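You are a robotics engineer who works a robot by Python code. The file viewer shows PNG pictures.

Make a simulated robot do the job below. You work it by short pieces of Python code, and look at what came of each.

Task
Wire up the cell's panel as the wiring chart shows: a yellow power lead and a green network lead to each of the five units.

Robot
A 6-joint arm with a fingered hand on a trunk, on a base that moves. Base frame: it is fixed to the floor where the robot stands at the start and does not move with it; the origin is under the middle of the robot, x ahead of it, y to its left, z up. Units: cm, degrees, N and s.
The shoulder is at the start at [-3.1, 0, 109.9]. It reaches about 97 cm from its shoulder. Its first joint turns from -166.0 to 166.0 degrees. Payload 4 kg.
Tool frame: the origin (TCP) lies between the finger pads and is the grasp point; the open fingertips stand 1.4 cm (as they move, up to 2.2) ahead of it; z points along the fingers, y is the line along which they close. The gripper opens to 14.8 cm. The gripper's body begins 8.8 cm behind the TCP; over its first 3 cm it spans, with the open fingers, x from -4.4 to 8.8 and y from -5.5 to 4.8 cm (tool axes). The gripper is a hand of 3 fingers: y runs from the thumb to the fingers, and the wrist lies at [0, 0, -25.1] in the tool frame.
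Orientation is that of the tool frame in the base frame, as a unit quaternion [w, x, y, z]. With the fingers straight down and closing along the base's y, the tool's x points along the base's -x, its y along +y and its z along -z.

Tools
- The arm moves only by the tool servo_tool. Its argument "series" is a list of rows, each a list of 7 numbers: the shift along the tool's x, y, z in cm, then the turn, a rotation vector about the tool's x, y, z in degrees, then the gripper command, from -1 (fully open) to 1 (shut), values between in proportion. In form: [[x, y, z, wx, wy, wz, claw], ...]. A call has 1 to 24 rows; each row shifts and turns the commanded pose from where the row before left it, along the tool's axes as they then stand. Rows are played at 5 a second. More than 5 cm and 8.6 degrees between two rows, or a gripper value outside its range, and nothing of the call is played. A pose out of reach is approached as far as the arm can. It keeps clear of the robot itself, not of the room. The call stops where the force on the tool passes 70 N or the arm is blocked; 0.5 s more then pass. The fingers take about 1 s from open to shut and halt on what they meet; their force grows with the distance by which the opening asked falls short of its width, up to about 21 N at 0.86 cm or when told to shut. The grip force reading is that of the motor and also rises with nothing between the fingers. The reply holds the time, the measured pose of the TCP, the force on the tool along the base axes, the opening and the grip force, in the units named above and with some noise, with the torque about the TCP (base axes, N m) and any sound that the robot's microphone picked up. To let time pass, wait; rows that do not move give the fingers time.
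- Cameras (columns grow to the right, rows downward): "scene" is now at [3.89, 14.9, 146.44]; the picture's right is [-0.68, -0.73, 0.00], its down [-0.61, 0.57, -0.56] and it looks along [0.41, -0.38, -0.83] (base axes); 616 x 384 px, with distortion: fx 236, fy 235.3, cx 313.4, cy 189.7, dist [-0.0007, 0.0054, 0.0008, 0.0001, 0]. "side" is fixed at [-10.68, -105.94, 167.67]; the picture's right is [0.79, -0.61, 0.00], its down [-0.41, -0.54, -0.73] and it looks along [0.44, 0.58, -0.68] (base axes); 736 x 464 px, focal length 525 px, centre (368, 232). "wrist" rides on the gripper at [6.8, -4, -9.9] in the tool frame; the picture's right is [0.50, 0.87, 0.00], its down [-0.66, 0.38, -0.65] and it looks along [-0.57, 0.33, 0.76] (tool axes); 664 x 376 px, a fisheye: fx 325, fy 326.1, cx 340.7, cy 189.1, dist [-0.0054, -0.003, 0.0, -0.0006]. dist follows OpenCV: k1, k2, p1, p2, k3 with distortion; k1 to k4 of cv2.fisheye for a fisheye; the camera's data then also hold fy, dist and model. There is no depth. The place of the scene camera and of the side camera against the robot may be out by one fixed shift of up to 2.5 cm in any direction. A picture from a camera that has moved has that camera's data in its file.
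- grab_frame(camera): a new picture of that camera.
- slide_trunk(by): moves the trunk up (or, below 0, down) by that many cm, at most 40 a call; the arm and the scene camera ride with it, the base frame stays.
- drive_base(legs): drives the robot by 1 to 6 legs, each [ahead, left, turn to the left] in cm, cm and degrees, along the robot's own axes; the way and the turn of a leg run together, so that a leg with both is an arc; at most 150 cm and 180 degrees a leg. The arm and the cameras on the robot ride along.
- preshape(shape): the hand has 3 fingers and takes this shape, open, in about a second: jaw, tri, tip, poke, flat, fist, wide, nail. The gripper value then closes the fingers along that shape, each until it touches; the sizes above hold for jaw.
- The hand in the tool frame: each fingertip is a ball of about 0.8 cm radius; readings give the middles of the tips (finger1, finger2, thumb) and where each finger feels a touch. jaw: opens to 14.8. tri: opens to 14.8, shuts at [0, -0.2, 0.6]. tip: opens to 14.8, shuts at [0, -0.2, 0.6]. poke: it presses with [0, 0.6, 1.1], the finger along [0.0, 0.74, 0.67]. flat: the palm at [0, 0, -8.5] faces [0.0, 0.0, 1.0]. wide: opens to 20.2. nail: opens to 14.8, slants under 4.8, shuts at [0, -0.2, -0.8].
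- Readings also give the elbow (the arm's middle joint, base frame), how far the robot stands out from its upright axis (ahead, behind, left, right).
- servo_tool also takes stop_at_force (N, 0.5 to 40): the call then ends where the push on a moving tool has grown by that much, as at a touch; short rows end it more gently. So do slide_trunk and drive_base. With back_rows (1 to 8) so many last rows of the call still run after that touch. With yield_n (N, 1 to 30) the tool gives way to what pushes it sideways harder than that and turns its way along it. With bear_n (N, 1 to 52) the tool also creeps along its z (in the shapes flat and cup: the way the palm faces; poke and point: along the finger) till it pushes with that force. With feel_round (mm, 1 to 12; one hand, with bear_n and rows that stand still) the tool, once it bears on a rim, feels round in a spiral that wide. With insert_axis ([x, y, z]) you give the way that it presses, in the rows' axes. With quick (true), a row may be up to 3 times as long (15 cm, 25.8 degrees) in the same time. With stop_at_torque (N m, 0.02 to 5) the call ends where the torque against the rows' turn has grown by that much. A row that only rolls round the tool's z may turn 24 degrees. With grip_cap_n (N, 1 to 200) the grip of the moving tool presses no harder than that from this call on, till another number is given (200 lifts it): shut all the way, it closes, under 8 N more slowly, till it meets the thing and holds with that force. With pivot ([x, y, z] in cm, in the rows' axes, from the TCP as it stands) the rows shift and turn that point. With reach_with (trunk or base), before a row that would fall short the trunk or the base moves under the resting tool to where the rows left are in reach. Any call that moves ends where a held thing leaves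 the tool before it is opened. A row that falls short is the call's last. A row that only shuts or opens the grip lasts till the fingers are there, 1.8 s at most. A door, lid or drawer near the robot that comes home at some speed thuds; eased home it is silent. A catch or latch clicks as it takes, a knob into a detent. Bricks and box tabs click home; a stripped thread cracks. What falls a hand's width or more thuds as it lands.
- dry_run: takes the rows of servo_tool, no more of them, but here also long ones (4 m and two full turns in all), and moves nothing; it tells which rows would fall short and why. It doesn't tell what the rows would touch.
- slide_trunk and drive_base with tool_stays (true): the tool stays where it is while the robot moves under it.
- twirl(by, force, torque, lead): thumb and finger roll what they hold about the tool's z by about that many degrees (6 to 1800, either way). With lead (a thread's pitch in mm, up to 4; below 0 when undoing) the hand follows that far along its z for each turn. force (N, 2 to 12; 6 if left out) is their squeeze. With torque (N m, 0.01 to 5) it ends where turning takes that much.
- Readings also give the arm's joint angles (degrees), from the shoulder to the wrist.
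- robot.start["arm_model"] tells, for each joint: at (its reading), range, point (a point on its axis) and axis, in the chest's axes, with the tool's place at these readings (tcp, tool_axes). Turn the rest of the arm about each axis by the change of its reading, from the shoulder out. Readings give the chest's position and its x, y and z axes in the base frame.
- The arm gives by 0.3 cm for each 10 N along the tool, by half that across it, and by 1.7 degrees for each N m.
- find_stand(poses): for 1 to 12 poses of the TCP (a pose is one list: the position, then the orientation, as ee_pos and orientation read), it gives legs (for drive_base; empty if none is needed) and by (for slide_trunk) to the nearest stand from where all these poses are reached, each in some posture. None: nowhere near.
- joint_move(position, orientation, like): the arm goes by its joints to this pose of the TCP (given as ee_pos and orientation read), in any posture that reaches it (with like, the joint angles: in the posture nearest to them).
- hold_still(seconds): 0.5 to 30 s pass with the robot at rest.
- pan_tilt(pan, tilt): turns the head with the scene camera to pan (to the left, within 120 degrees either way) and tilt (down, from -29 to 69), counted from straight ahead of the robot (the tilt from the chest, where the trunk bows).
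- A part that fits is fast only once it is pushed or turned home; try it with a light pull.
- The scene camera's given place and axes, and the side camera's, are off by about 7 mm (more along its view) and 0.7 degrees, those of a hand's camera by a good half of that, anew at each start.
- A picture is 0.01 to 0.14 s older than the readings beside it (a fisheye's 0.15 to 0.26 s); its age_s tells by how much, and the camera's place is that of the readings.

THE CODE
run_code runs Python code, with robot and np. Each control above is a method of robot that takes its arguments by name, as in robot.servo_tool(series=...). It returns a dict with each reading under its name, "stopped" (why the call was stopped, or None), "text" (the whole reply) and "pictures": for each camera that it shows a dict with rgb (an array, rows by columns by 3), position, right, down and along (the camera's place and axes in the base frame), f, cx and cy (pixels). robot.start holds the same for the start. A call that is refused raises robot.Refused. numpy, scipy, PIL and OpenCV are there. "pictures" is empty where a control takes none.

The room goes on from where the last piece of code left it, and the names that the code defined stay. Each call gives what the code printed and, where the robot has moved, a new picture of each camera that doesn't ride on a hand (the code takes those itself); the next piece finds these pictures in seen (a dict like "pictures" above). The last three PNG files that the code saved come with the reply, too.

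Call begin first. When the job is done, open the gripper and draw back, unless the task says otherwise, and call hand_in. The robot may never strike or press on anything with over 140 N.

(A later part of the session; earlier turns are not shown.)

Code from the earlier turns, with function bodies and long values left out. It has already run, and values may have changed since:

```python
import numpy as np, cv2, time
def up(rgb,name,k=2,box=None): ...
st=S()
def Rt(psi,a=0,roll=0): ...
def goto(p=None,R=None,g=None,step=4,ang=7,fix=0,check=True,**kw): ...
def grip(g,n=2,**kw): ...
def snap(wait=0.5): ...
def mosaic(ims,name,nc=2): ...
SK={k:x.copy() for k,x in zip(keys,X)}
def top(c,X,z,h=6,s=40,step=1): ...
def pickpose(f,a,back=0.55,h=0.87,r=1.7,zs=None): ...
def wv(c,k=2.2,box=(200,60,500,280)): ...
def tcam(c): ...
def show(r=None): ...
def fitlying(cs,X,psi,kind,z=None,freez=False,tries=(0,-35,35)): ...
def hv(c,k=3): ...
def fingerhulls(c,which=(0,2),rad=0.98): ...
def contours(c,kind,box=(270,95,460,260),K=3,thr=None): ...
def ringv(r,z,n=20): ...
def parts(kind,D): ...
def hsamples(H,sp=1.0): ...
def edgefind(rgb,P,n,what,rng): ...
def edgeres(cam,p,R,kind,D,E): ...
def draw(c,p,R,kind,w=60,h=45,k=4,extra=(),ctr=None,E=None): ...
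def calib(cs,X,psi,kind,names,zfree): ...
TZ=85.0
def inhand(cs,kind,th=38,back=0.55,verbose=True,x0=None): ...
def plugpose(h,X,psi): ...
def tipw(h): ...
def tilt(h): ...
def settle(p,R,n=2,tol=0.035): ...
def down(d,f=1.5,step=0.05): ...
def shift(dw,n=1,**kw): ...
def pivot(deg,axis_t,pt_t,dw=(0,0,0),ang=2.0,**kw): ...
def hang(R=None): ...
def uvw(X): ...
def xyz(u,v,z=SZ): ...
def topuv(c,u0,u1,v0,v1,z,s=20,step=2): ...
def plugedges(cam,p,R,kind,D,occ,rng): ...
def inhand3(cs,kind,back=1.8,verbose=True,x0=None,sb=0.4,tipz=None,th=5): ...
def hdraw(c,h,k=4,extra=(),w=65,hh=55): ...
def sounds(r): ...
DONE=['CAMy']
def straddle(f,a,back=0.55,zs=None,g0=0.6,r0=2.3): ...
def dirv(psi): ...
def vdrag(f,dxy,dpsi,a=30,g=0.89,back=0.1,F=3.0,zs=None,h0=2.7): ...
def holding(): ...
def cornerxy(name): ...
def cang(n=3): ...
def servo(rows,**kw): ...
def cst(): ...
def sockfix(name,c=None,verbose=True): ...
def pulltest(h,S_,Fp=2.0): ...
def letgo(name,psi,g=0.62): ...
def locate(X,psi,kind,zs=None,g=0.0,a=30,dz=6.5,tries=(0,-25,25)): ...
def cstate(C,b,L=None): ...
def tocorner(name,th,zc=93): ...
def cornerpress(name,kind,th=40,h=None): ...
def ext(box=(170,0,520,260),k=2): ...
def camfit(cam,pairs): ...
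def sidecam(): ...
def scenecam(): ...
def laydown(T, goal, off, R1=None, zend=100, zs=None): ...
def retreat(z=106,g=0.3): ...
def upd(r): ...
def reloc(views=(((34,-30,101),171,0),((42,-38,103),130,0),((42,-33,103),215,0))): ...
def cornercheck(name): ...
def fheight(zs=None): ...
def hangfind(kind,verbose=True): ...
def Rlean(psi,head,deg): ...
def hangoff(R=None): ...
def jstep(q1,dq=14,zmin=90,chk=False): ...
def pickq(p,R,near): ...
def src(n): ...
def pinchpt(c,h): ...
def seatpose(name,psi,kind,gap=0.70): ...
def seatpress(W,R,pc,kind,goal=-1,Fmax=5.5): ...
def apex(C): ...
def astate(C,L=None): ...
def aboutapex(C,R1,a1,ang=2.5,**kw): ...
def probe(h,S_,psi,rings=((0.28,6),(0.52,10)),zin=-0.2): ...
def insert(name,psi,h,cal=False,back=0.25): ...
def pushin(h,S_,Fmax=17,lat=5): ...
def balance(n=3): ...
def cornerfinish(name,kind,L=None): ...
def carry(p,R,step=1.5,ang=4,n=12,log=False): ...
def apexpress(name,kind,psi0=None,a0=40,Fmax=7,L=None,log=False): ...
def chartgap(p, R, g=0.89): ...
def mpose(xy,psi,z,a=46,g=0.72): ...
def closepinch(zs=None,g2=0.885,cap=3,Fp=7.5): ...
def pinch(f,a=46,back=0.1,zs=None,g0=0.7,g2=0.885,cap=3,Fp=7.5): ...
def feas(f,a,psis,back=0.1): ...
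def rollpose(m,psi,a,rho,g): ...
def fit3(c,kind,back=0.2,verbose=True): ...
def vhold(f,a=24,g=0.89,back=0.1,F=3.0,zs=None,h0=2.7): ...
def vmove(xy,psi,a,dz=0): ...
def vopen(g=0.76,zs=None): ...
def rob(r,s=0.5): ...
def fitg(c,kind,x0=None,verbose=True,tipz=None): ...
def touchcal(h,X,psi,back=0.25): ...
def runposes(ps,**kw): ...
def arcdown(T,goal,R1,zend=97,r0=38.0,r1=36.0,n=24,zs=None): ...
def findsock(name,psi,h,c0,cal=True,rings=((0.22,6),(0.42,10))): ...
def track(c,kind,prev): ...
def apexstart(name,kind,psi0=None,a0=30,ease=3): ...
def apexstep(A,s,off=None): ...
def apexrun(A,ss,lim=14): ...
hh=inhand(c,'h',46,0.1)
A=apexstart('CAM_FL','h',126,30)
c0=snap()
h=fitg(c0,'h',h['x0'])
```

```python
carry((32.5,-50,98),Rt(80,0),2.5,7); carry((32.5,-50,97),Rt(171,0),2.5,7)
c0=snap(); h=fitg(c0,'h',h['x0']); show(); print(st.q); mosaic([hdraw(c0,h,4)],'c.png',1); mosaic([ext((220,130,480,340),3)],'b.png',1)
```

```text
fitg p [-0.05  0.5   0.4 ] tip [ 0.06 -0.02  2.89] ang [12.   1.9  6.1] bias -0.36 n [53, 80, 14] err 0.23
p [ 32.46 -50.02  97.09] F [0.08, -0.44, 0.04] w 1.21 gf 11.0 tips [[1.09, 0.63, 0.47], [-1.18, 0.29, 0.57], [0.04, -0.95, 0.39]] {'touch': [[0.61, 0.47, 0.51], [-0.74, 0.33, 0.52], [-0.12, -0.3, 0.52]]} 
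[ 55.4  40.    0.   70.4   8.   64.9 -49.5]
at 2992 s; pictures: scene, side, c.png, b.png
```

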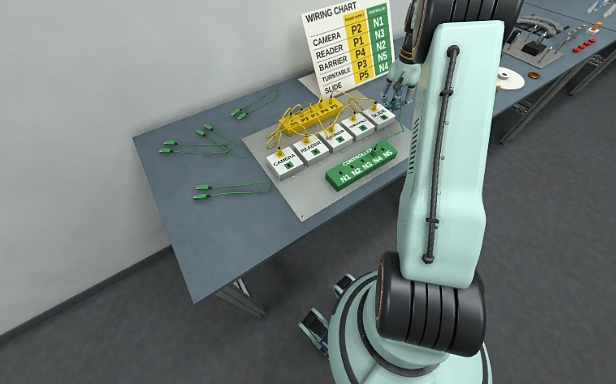

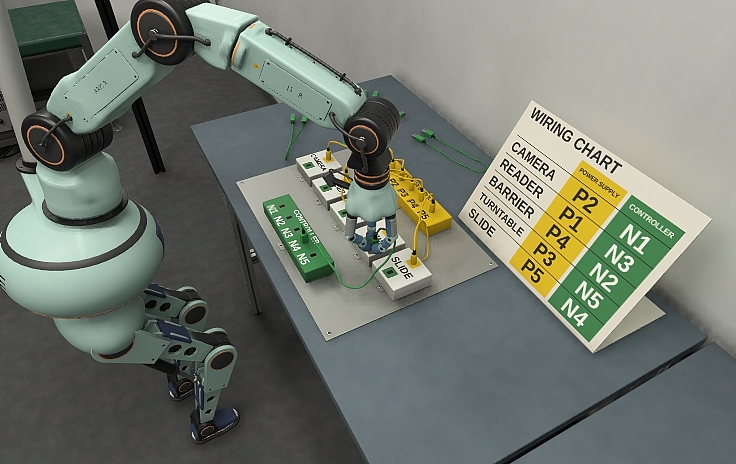

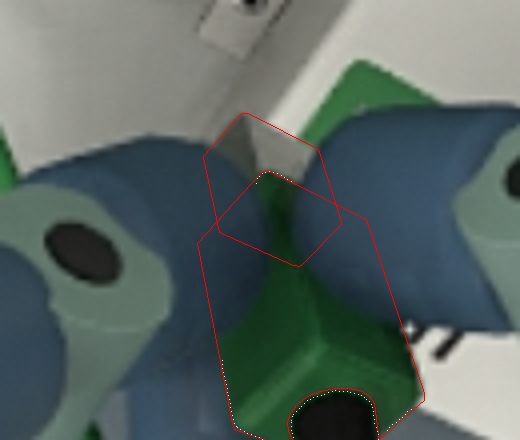

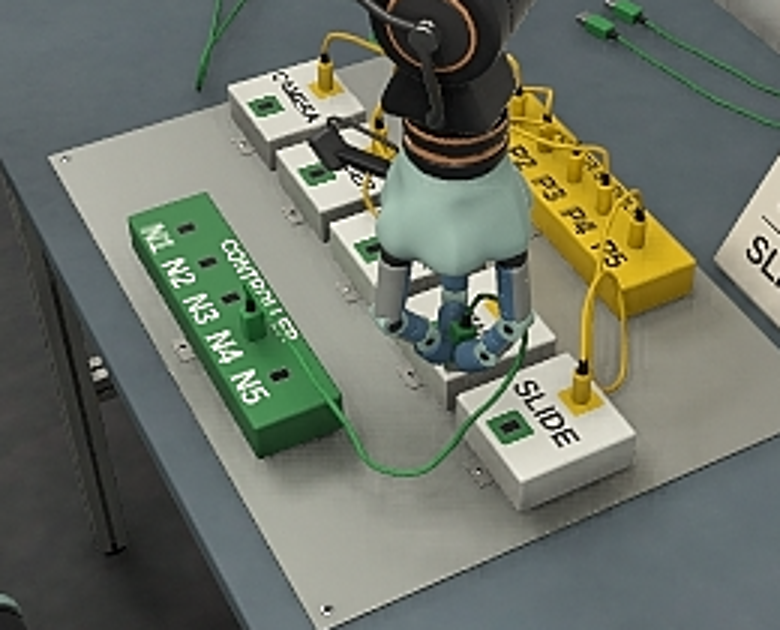

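```python
p,R=plugpose(h,SK['SLIg']+[0,0,2.2],171); carry(p,R,1.2,4); d,c=sockfix('SLIg'); mosaic([wv(c,2.5,(180,0,520,376))],'a.png',1); mosaic([ext((280,170,460,320),4)],'b.png',1)
```

```text
socket seen off by [0.02 0.15 0.  ]
at 2998 s; pictures: scene, side, a.png, b.png
```

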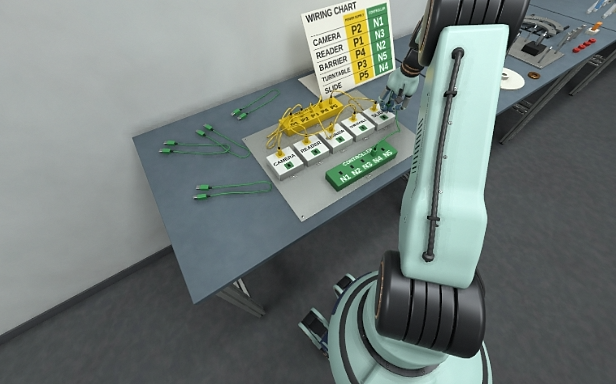

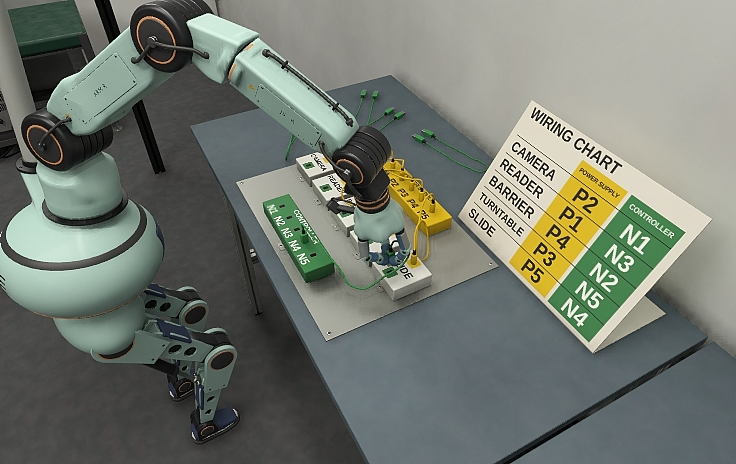

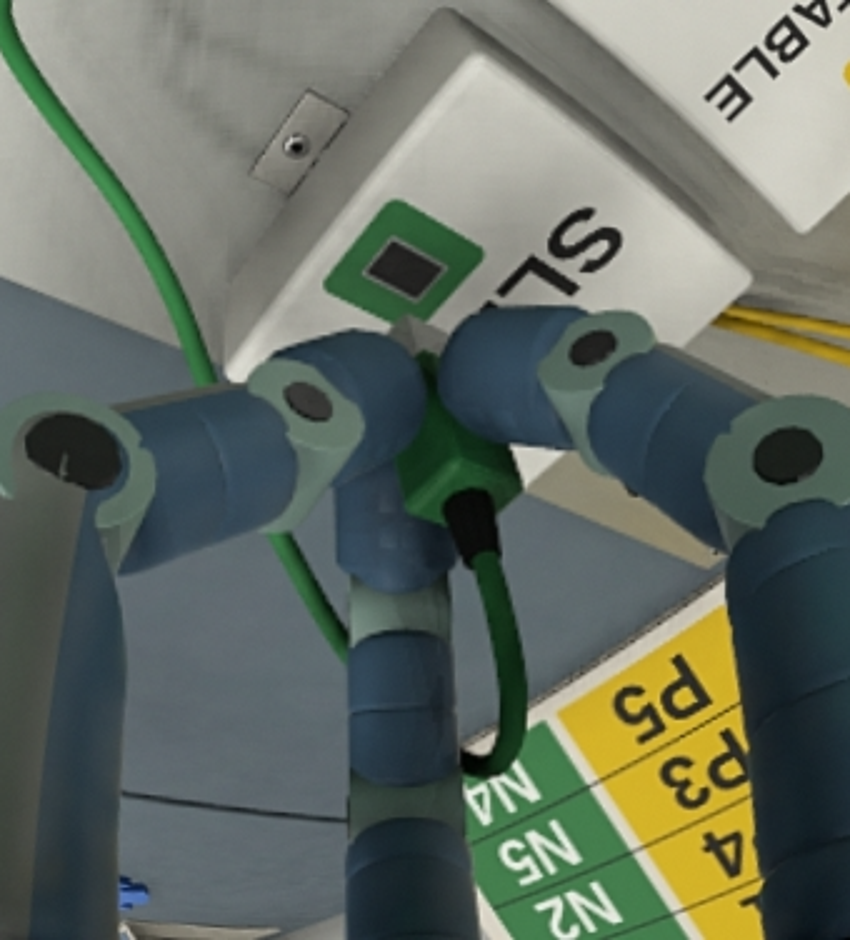

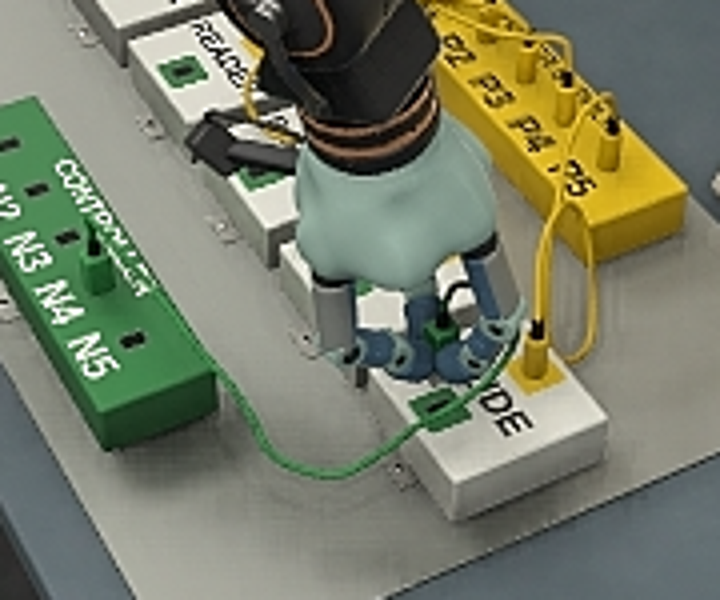

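```python
h,S2=findsock('SLIg',171,h,c0); print(S2); show()
```

```text
socket seen off by [0.05 0.02 0.  ]
touch dz 0.02 F 0.4
fitg p [-0.06  0.51  0.43] tip [ 0.07 -0.03  2.91] ang [12.3  2.4  5.4] bias -0.30 n [53, 79, 14] err 0.25
probe [0. 0.] z -0.11 [0.4, 0.57, 0.31]
probe [0.22 0.  ] z 0.07 [-0.28, 0.26, 0.87]
probe [0.11 0.19] z -0.20 [-0.49, -0.04, 0.37]
probe [-0.11  0.19] z -0.20 [0.26, -0.73, 0.25]
[ 35.34 -52.12  88.76]
p [ 34.85 -52.06  91.41] F [-0.13, -0.86, -0.32] w 1.16 gf 11.0 tips [[1.06, 0.53, 0.55], [-1.16, 0.2, 0.44], [0.04, -0.66, 0.24]] {'touch': [[0.57, 0.48, 0.47], [-0.57, 0.36, 0.53], [-0.07, -0.18, 0.39]]}
at 3033 s; pictures: scene, side, a.png
```

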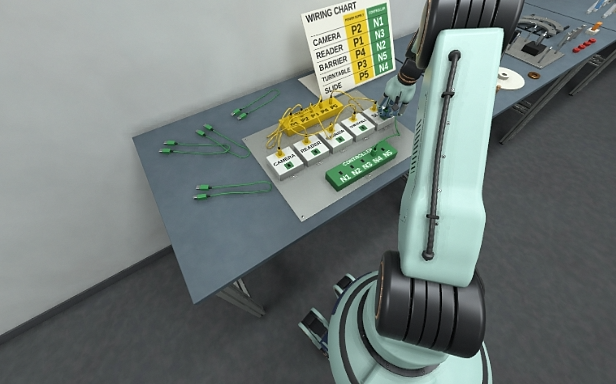

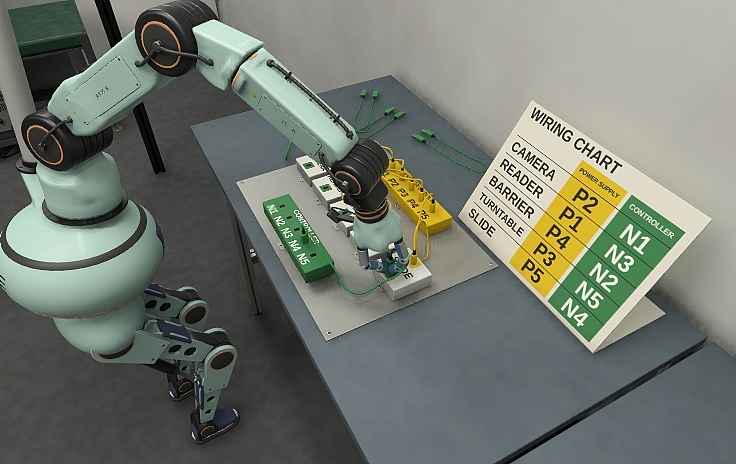

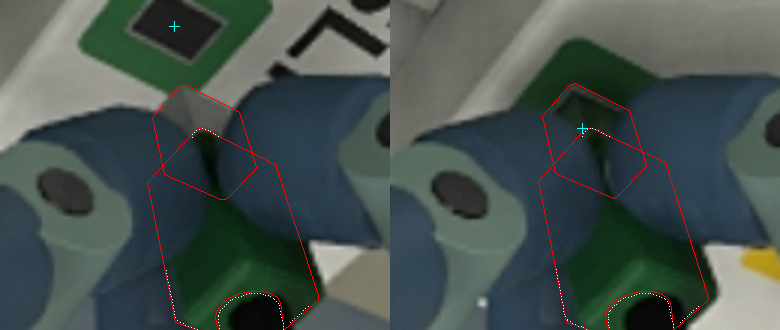

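```python
c=snap(); show(); h2=fitg(c,'h',h['x0']); print(tipw(h2)-SK['SLIg'], np.degrees(np.arccos(-(st.R@h2['R'])[2,2]))); mosaic([hdraw(c,h2,6,[SK['SLIg']]),up(c['rgb'],None,6,(295,105,425,215))],'a.png',2)
```

```text
p [ 34.85 -52.06  91.41] F [-0.09, -0.69, 0.36] w 1.16 gf 11.0 tips [[1.06, 0.53, 0.55], [-1.16, 0.2, 0.44], [0.04, -0.66, 0.24]] {'touch': [[0.59, 0.43, 0.53], [-0.62, 0.35, 0.49], [-0.15, -0.24, 0.38]]} 
fitg p [-0.06  0.68  0.41] tip [-0.09  0.15  2.9 ] ang [11.9 -0.9  1. ] bias -0.47 n [32, 73, 15] err 0.35
[ 0.18 -0.03 -0.15] 3.5403017050162044
at 3033 s; pictures: scene, side, a.png
```

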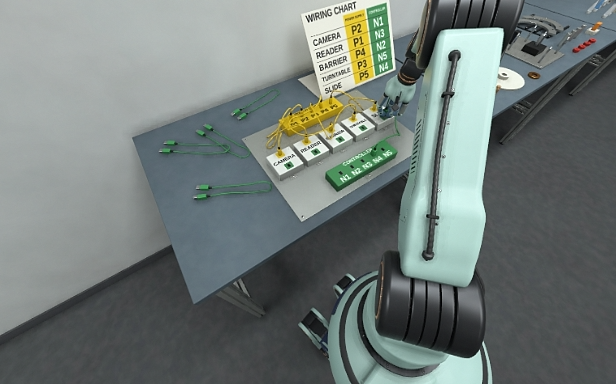

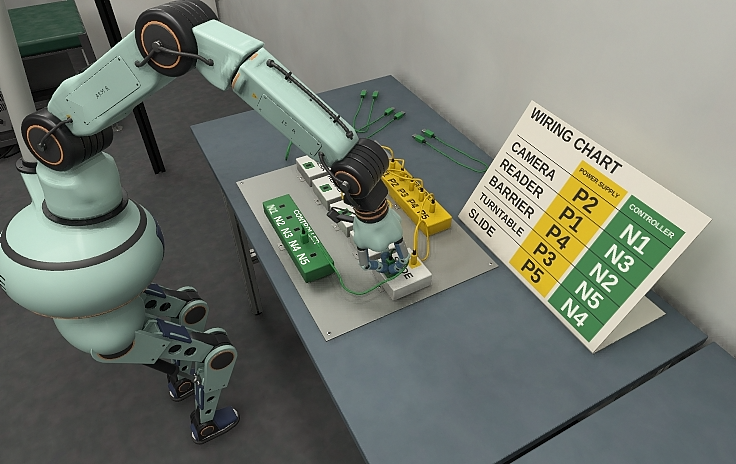

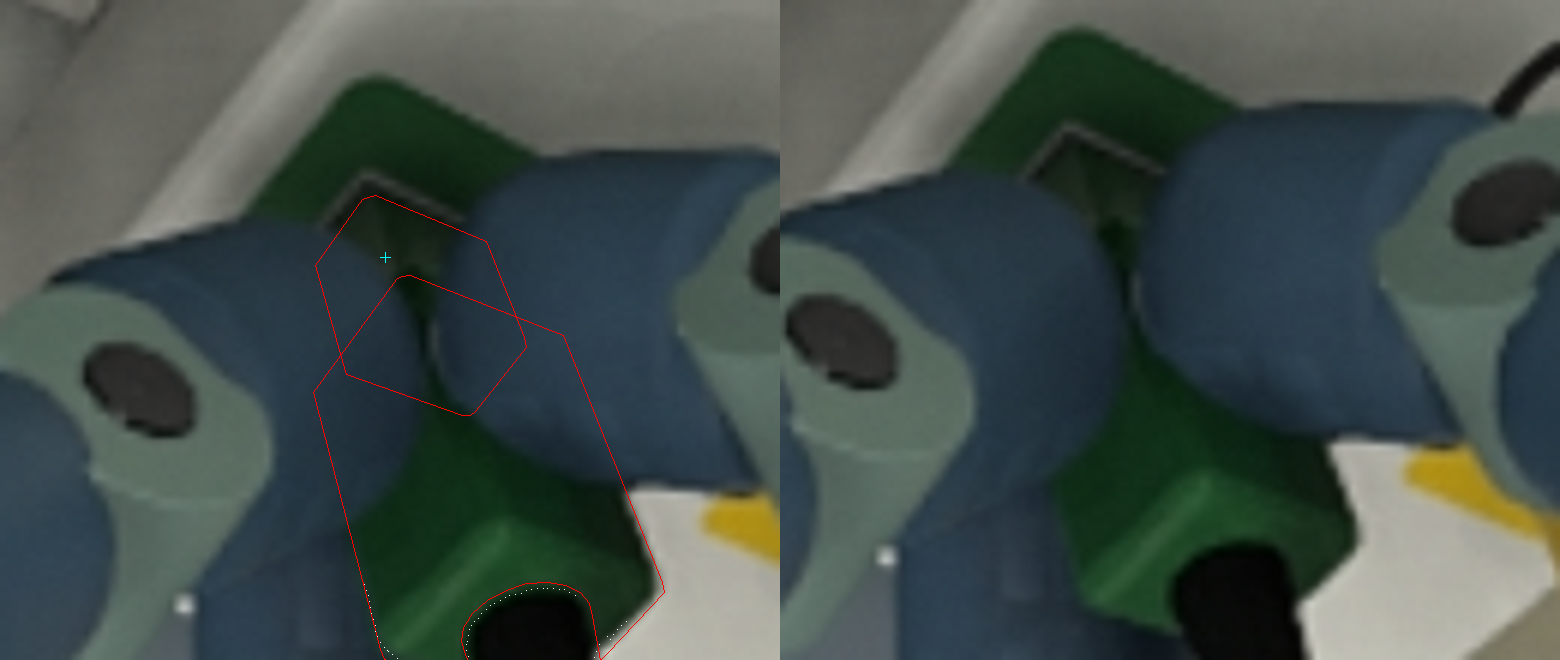

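```python
h=h2; S2=SK['SLIg'].copy(); grip(1.0,2,grip_cap_n=21); ok,z=pushin(h,S2); c=snap(); mosaic([hdraw(c,h,4,[SK['SLIg']])],'a.png',1); show()
```

```text
first contact [ 0.15  0.02 -0.31] [0.01, -0.22, -0.17]
heard snap
[(-0.31, -0.5), (-0.31, 2.0), (-0.36, 3.7), (-0.47, 3.8), (-0.57, 3.6), (-0.68, 4.5), (-0.72, 5.7), (-0.72, 6.7), (-0.77, 7.7), (-0.98, 9.6), (-0.96, 9.6), (-1.09, 11.3), (-1.06, 11.1), (-1.07, 11.9), (-1.18, 13.6), (-1.39, 10.4), (-1.43, 9.9), (-1.54, 11.6), (-1.52, 13.7)] F [-0.88, 0.92, 13.67] ['snap']
p [ 34.64 -52.09  90.03] F [-0.46, 0.81, 13.57] w 1.1 gf 21.3 tips [[0.95, 0.56, 0.39], [-1.08, 0.0, 0.25], [0.0, -0.39, 0.11]] {'touch': [[0.66, 0.45, 0.63], [-0.67, 0.17, 0.28], [-0.05, 0.11, 0.31]]}
at 3057 s; pictures: scene, side, a.png
```

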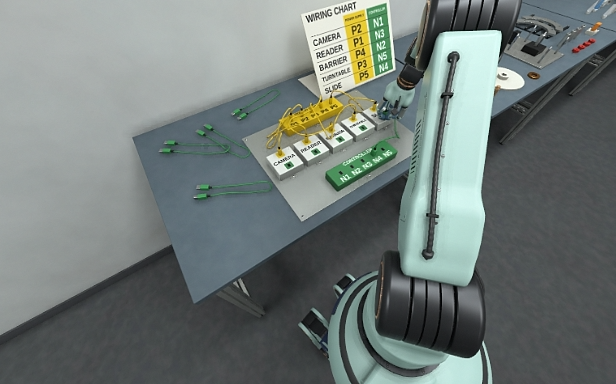

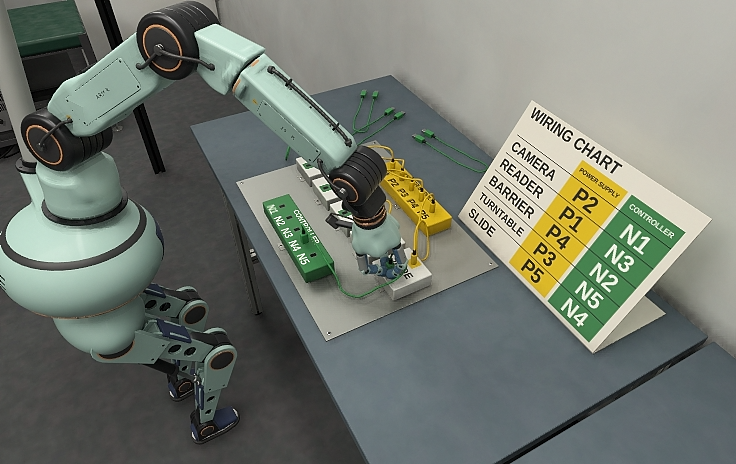

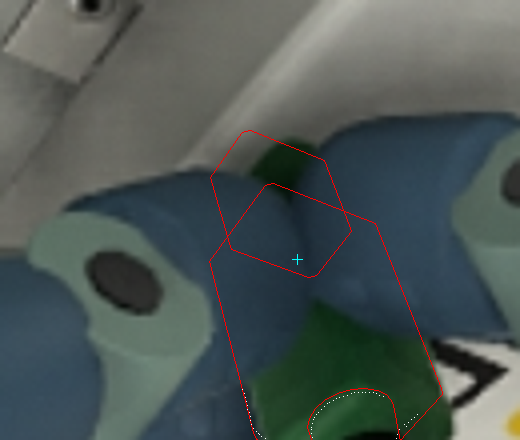

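```python
okp=pulltest(h,S2); print(okp)
if okp:
    L=letgo('SLIg',81); DONE.append('SLIg'); retreat(); L.append(draw(snap(),SK['SLIg']+[0,0,1.26],Rt(81),'g',65,55,4)); mosaic(L,'a.png',3); mosaic([ext((220,130,480,340),3)],'b.png',1)
```

```text
pull [0.29, 0.11, -4.84] rise 0.21
True
retreat [ 34.6  -51.93 106.12] [0.04, -0.21, -0.38]
at 3074 s; pictures: scene, side, a.png, b.png
```

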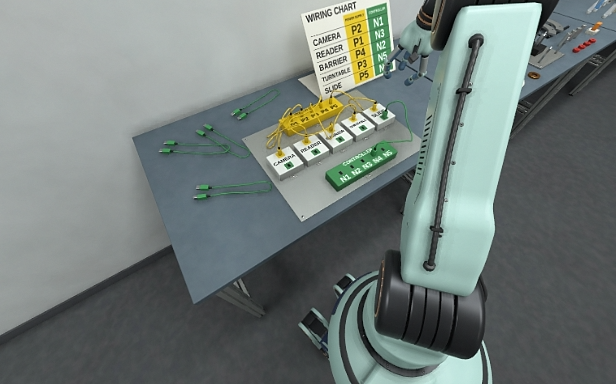

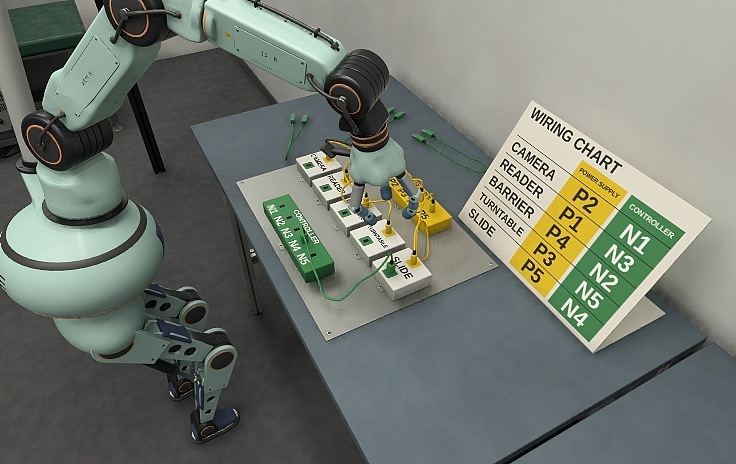

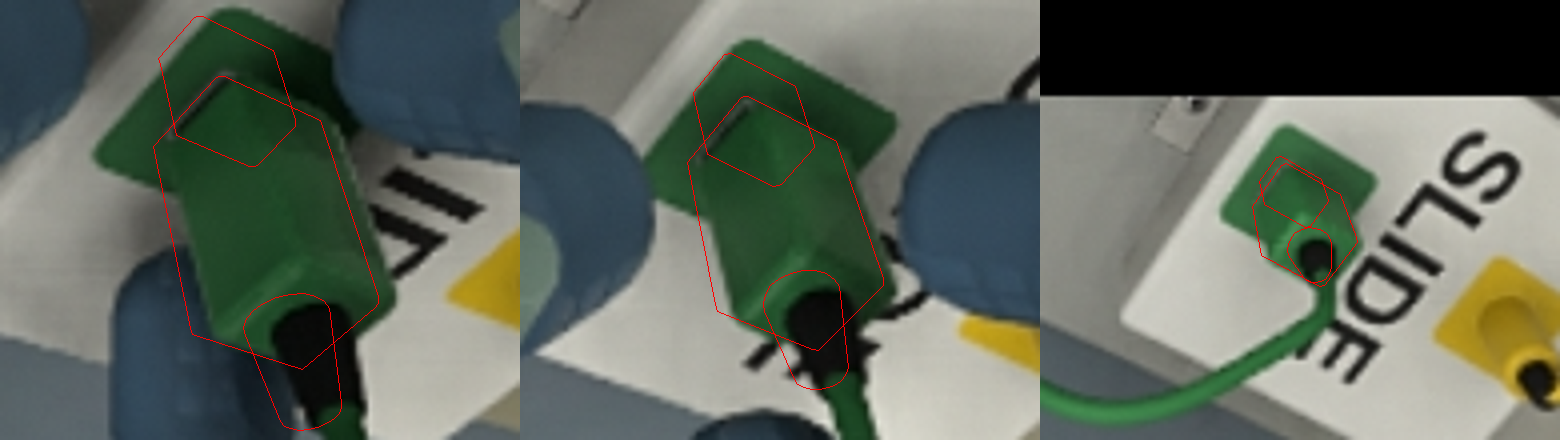

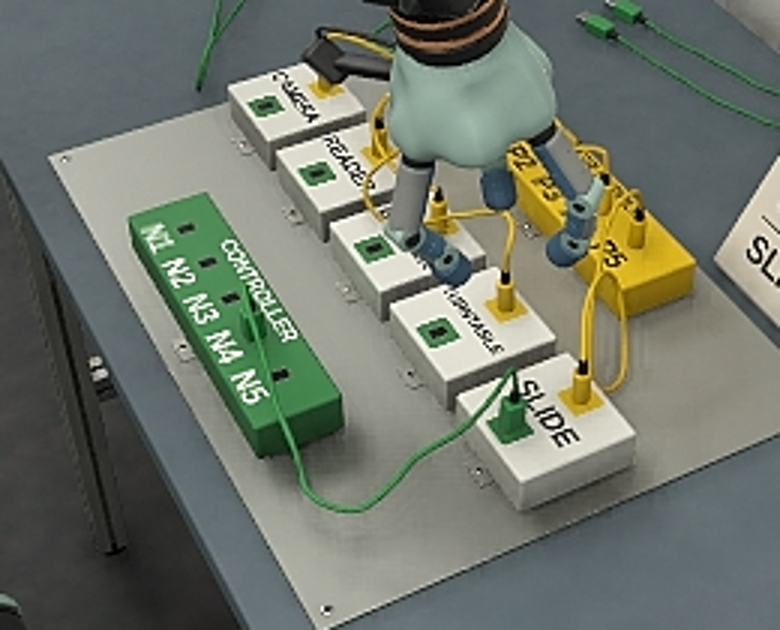

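```python
goto((38,-20,108),Rt(120,10),g=0.0); goto((51,11,101),Rt(60,30),g=0.0); c=snap()
mosaic([top(c,(50,8),TZ+0.6,12,35,2)],'a.png',1); print(st.q)
```

```text
[ -0.1  16.9   0.  104.   41.2  42.   90.4]
at 3079 s; pictures: scene, side, a.png
```

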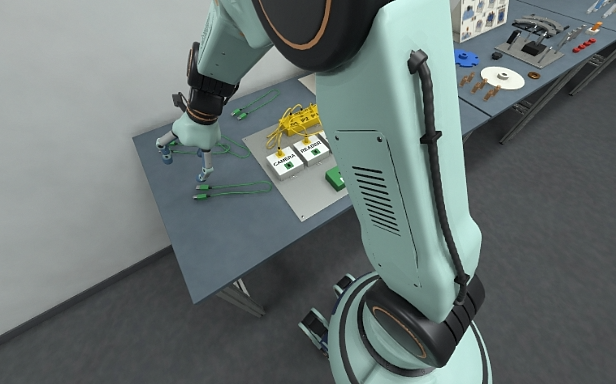

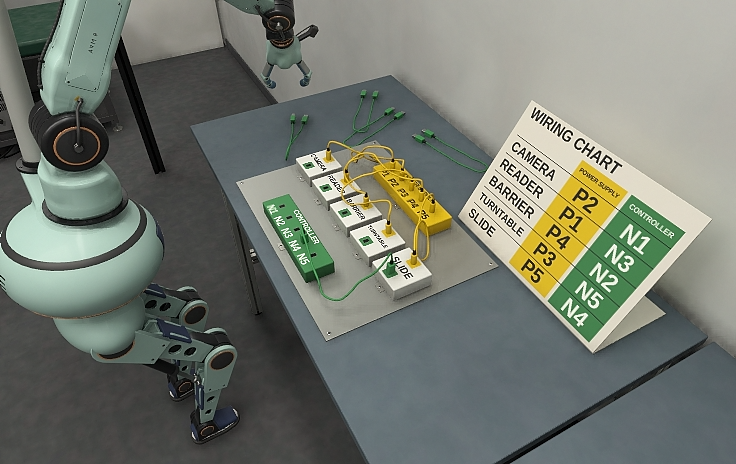

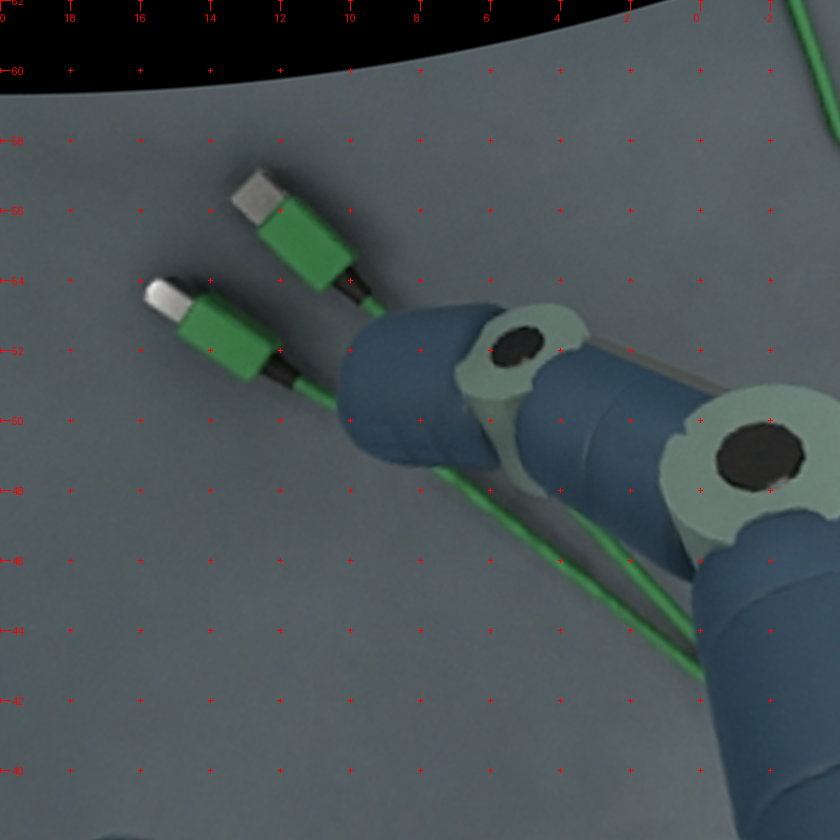

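```python
f,c=locate((52.4,13.5),57,'h'); f2,p,R=feas(f,46,[f['psi']])
c=pinch(f,46,back=0.1,g0=0.7,g2=0.885,cap=4,Fp=3)
hh=inhand(c,'h',46,0.1); mosaic([hdraw(c,hh,4)],'a.png',1)
```

```text
plug [52.38 13.46 55.19] err 0.27 0.50
55.19492085966773 [34.  5.] [34.  1.] [  1.  35.   0. 112.  97.  38.  35.]
touch dz 0.82 0 [[2.62, 2.09, 0.23], None, None]
Traceback (most recent call last):
  File "code221", line 2, in <module>
    c=pinch(f,46,back=0.1,g0=0.7,g2=0.885,cap=4,Fp=3)
Exception: odd touch height
at 3085 s; pictures: scene, side
```

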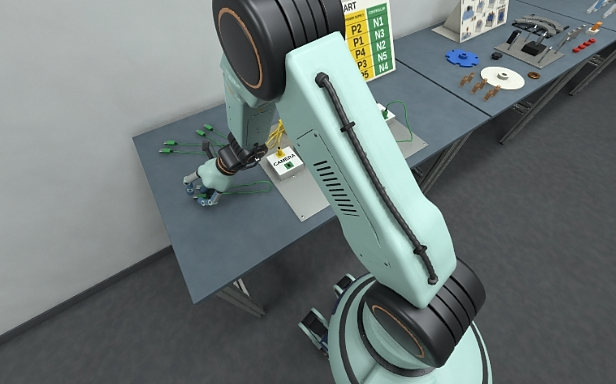

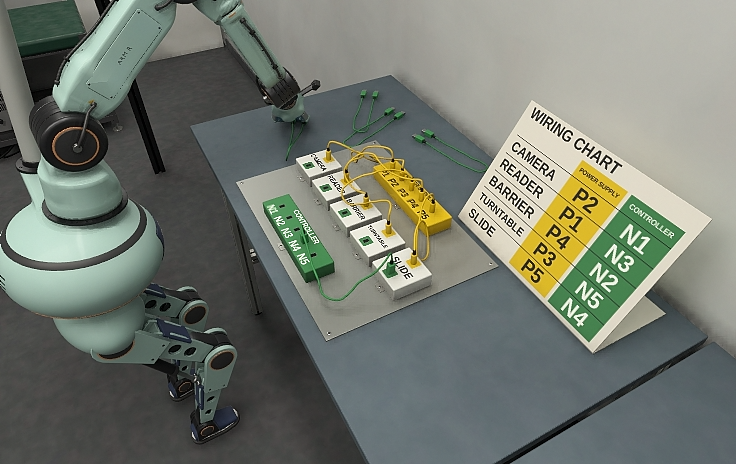

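```python
show(); shift([0,0,2.5],3)
p,R=pickpose(f,20,0.1,r=1.83); goto(p+[0,0,2.5],R,g=0.72); goto(p+[0,0,0.4],R,step=0.3,stop_at_force=2.5); show(); print(st.p[2]-p[2])
L=[hv(snap(),2)]
servo([[0,0,0,0,0,0,g] for g in np.linspace(0.7,0.25,10)]); show(); L.append(hv(snap(),2))
shift([0,0,3],3); f,c=locate((52.4,13.5),55,'h'); mosaic([top(c,(53,12),TZ+0.7,6,40)],'a.png',1); mosaic(L,'b.png',2)
```

```text
p [52.46 13.71 87.87] F [0.45, 1.86, 6.09] w 2.22 gf 0.0 tips [[1.65, 1.12, 0.58], [-1.75, 0.98, 0.57], [0.01, -1.88, 0.66]] {'touch': [[2.62, 2.09, 0.23], None, None]} 
p [52.72 14.01 87.16] F [-1.5, 0.6, 0.9] w 1.99 gf 0.0 tips [[1.49, 0.9, 0.57], [-1.6, 0.83, 0.55], [0.0, -1.81, 0.6]] {'touch': [[2.76, 1.64, 0.44], None, None]} 
0.4132705454530736
p [52.68 14.01 87.06] F [-0.17, 0.18, 0.38] w 5.4 gf 0.1 tips [[3.15, 1.84, 0.66], [-3.11, 1.8, 0.62], [0.02, -3.6, 0.59]] {} 
plug [53.02 12.92 54.39] err 0.98 1.38
at 3096 s; pictures: scene, side, a.png, b.png
```

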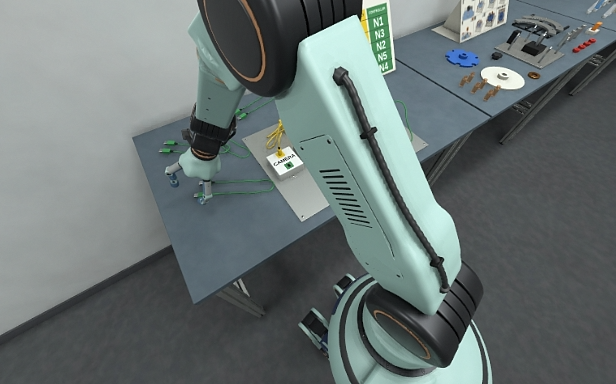

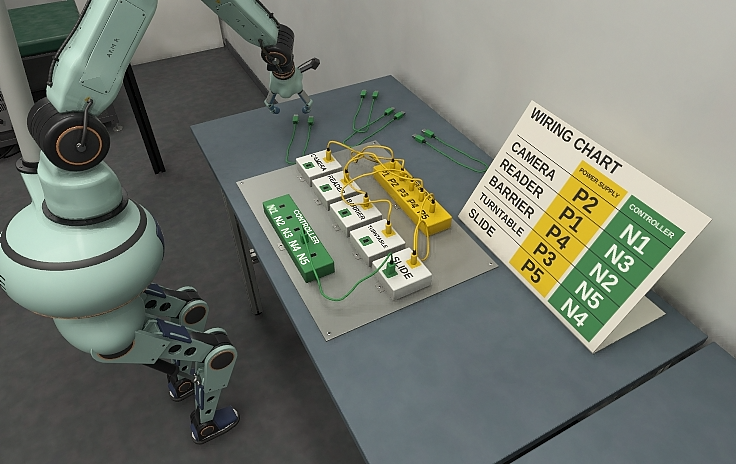

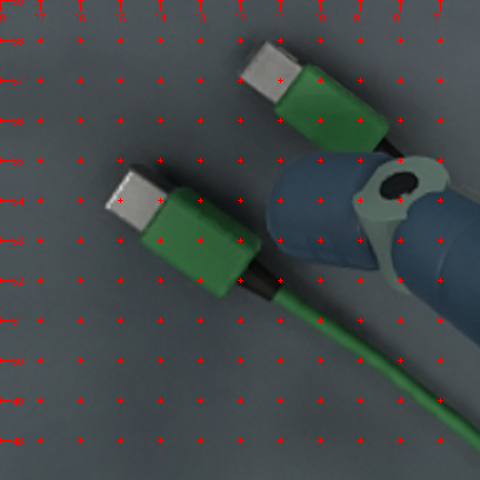

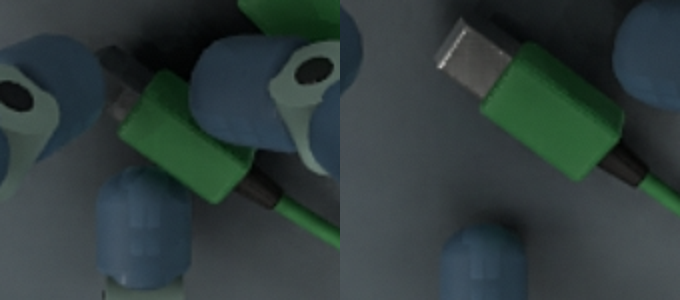

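```python
f=fitlying(c,(53,12.9),55,'g',z=TZ+0.61); print(f['x'],f['err']); f2,p,R=feas(f,46,[f['psi']])
c=pinch(f,46,back=0.1,g0=0.68,g2=0.855,cap=4,Fp=3)
hh=inhand(c,'g',46,0.1); mosaic([hdraw(c,hh,4)],'a.png',1)
```

```text
[52.98 12.96 54.75 85.61 -0.    0.  ] 0.14492868681828774
54.7485066583282 [35.  6.] [36.  1.] [  2.  35.   0. 111.  96.  38.  36.]
touch dz -0.19 0 [[1.28, 1.29, 1.54], [-1.4, 1.31, 1.38], None]
pressed 2 height 0.80 [0.19, -0.43, 4.85]
closed, height 0.70
p [53.03 13.1  86.4 ] F [-0.36, -0.74, 1.59] w 1.79 gf 3.8 tips [[1.46, 0.48, 0.48], [-1.45, 0.51, 0.52], [-0.07, -1.29, 0.41]] {'touch': [[0.96, 0.72, 0.58], [-0.95, 0.67, 0.6], None]} 
p [53.15 13.09 87.91] F [0.08, -0.23, -0.24] w 1.78 gf 4.2 tips [[1.46, 0.48, 0.48], [-1.42, 0.57, 0.46], [-0.07, -1.29, 0.41]] {'touch': [[0.81, 0.49, 0.6], [-0.79, 0.58, 0.46], None]} 
inhand tip [ 0.05 -1.19  2.44] ang [47.1  1.1  2.8] fing [ 0.   -0.28 -0.06] n [74, 39, 11] err 0.25
at 3115 s; pictures: scene, side, a.png
```

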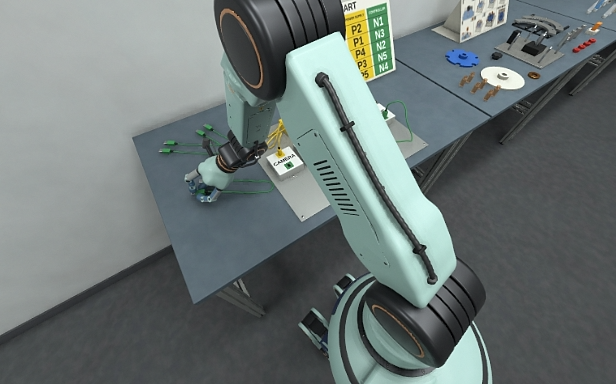

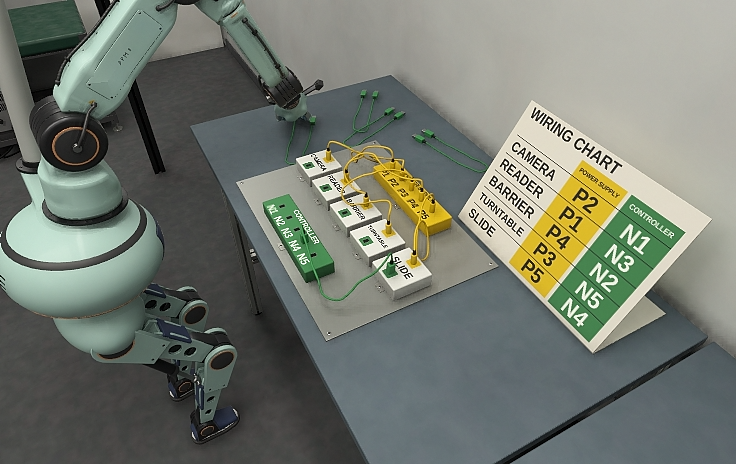

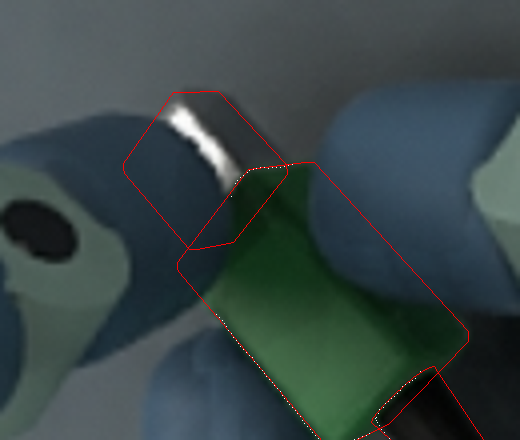

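```python
st.th=47
carry(st.p+[-1.5,-2.0,5.0],Rt(58,42),0.8,3,8,'g'); carry((42,3,94),Rt(95,35),1.0,3,8,'g')
A=apexstart('CAM_FL','g',126,30); print(A['t']['th'],A['t']['roll']); mosaic([wv(snap(),2,(150,0,600,376))],'a.png',1); mosaic([ext((220,60,420,220),4)],'b.png',1)
```

```text
at [51.6 11.1 93. ] th 50 yaw 1 off 0.30 back 0.05 w 1.78 gf 3.8
 at [45.7  6.  93.5] th 50 yaw 3 off 0.29 back 0.12 w 1.78 gf 4.4
 at [42.   2.9 94. ] th 49 yaw 3 off 0.31 back 0.13 w 1.78 gf 3.8
inhand tip [ 0.03 -1.06  2.63] ang [44.8  1.8  4.1] fing [ 0.   -0.34 -0.17] n [86, 62, 11] err 0.23
45.09683198319023 4.37986059803955
at 3137 s; pictures: scene, side, a.png, b.png
```

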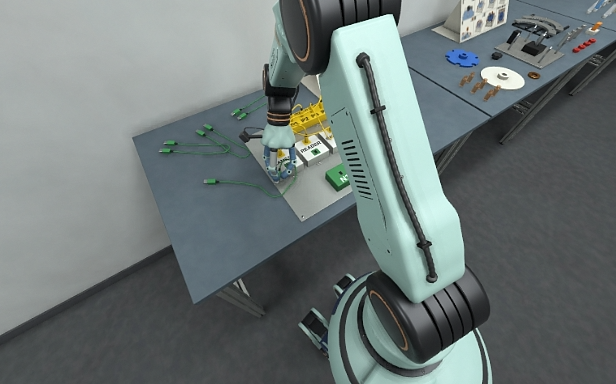

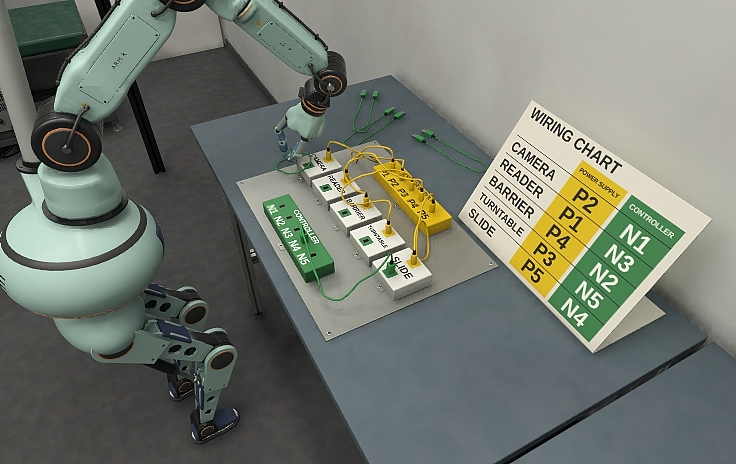

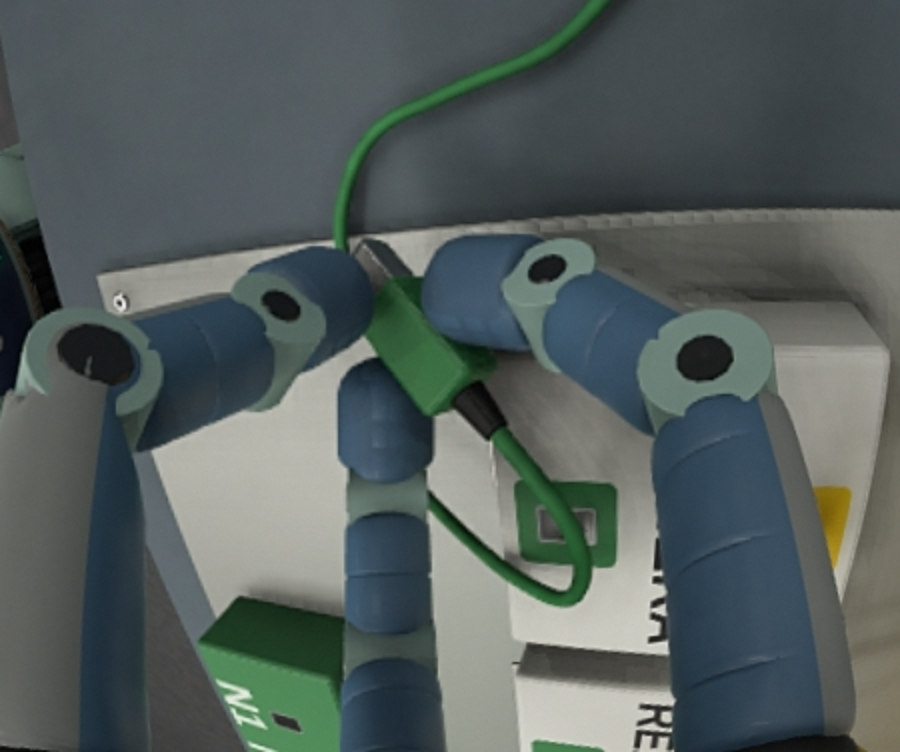

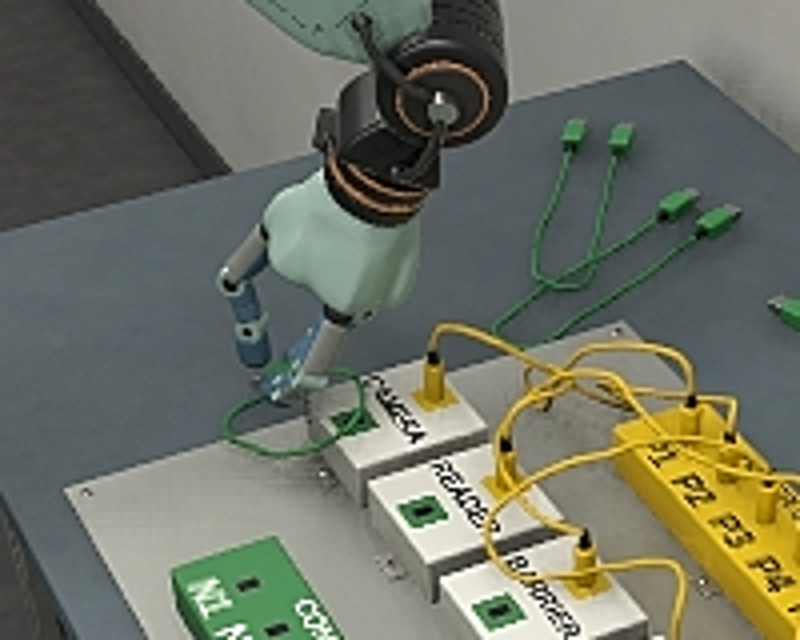

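```python
apexrun(A,[0.8,1.2,1.5,1.75,2.0,2.25,2.5,2.75,3.0,3.33,3.67,4.0,4.33,4.67,5.0],lim=13)
```

```text
s 0.80 off 0.00 th 44 roll 4.7 yaw 1.8 l [ 0.01 -0.37 -0.18] n 158 e 0.27 F [0.2 0.1 0.2] [1, 1, 0] 1.68
s 1.20 off 0.12 th 44 roll 4.8 yaw 2.0 l [ 0.01 -0.37 -0.18] n 160 e 0.23 F [ 0.1 -0.1 -0.1] [1, 1, 0] 1.68
s 1.50 off 0.12 th 40 roll 6.0 yaw 2.1 l [ 0.03 -0.26 -0.21] n 168 e 0.26 F [ 0.2 -1.3 -0.6] [1, 1, 0] 1.69
s 1.75 off 0.21 th 40 roll 5.0 yaw 1.3 l [ 0.03 -0.17 -0.25] n 165 e 0.30 F [ 0.5 -1.6 -0.3] [1, 1, 0] 1.69
s 2.00 off 0.20 th 35 roll 2.8 yaw 1.0 l [ 0.06 -0.   -0.23] n 174 e 0.33 F [ 0.2 -0.8 -0.8] [1, 1, 0] 1.7
s 2.25 off 0.16 th 28 roll 0.3 yaw 1.3 l [ 0.06  0.08 -0.22] n 175 e 0.37 F [ 0.1 -1.1 -0.3] [1, 1, 0] 1.7
s 2.50 off 0.10 th 32 roll 0.5 yaw 1.8 l [ 0.03  0.15 -0.3 ] n 164 e 0.33 F [-0.1 -1.3  0.2] [1, 1, 0] 1.7
s 2.75 off 0.13 th 32 roll 0.6 yaw 2.1 l [ 0.04  0.18 -0.29] n 168 e 0.34 F [-0.7 -0.8  0.1] [1, 1, 0] 1.7
s 3.00 off 0.14 th 28 roll 0.2 yaw 1.8 l [ 0.03  0.2  -0.29] n 168 e 0.34 F [ 0.3 -1.1 -0.7] [1, 1, 0] 1.7
s 3.33 off 0.13 th 22 roll -1.9 yaw 1.5 l [ 0.05  0.33 -0.26] n 165 e 0.36 F [ 0.  -1.2 -0.8] [1, 1, 0] 1.69
s 3.67 off 0.04 th 21 roll -2.0 yaw 1.1 l [ 0.04  0.4  -0.27] n 170 e 0.36 F [-0.4 -1.3 -0.5] [1, 1, 1] 1.78
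s 4.00 off 0.04 th 20 roll -1.8 yaw 1.0 l [ 0.04  0.44 -0.27] n 170 e 0.38 F [-0.2 -2.6 -0.4] [1, 1, 1] 1.78
s 4.33 off 0.04 th 18 roll -2.6 yaw 0.9 l [ 0.04  0.46 -0.29] n 171 e 0.41 F [ 0.3 -1.7 -0.2] [1, 1, 1] 1.74
s 4.67 off -0.02 th 14 roll -1.7 yaw 1.0 l [ 0.05  0.57 -0.23] n 170 e 0.34 F [-0.6 -2.7 -0.9] [1, 1, 1] 1.81
s 5.00 off 0.01 th 7 roll -4.1 yaw 2.3 l [ 0.03  0.8  -0.26] n 161 e 0.47 F [-0.2 -1.8 -0.5] [1, 1, 1] 1.8
at 3156 s; pictures: scene, side, b.png
```

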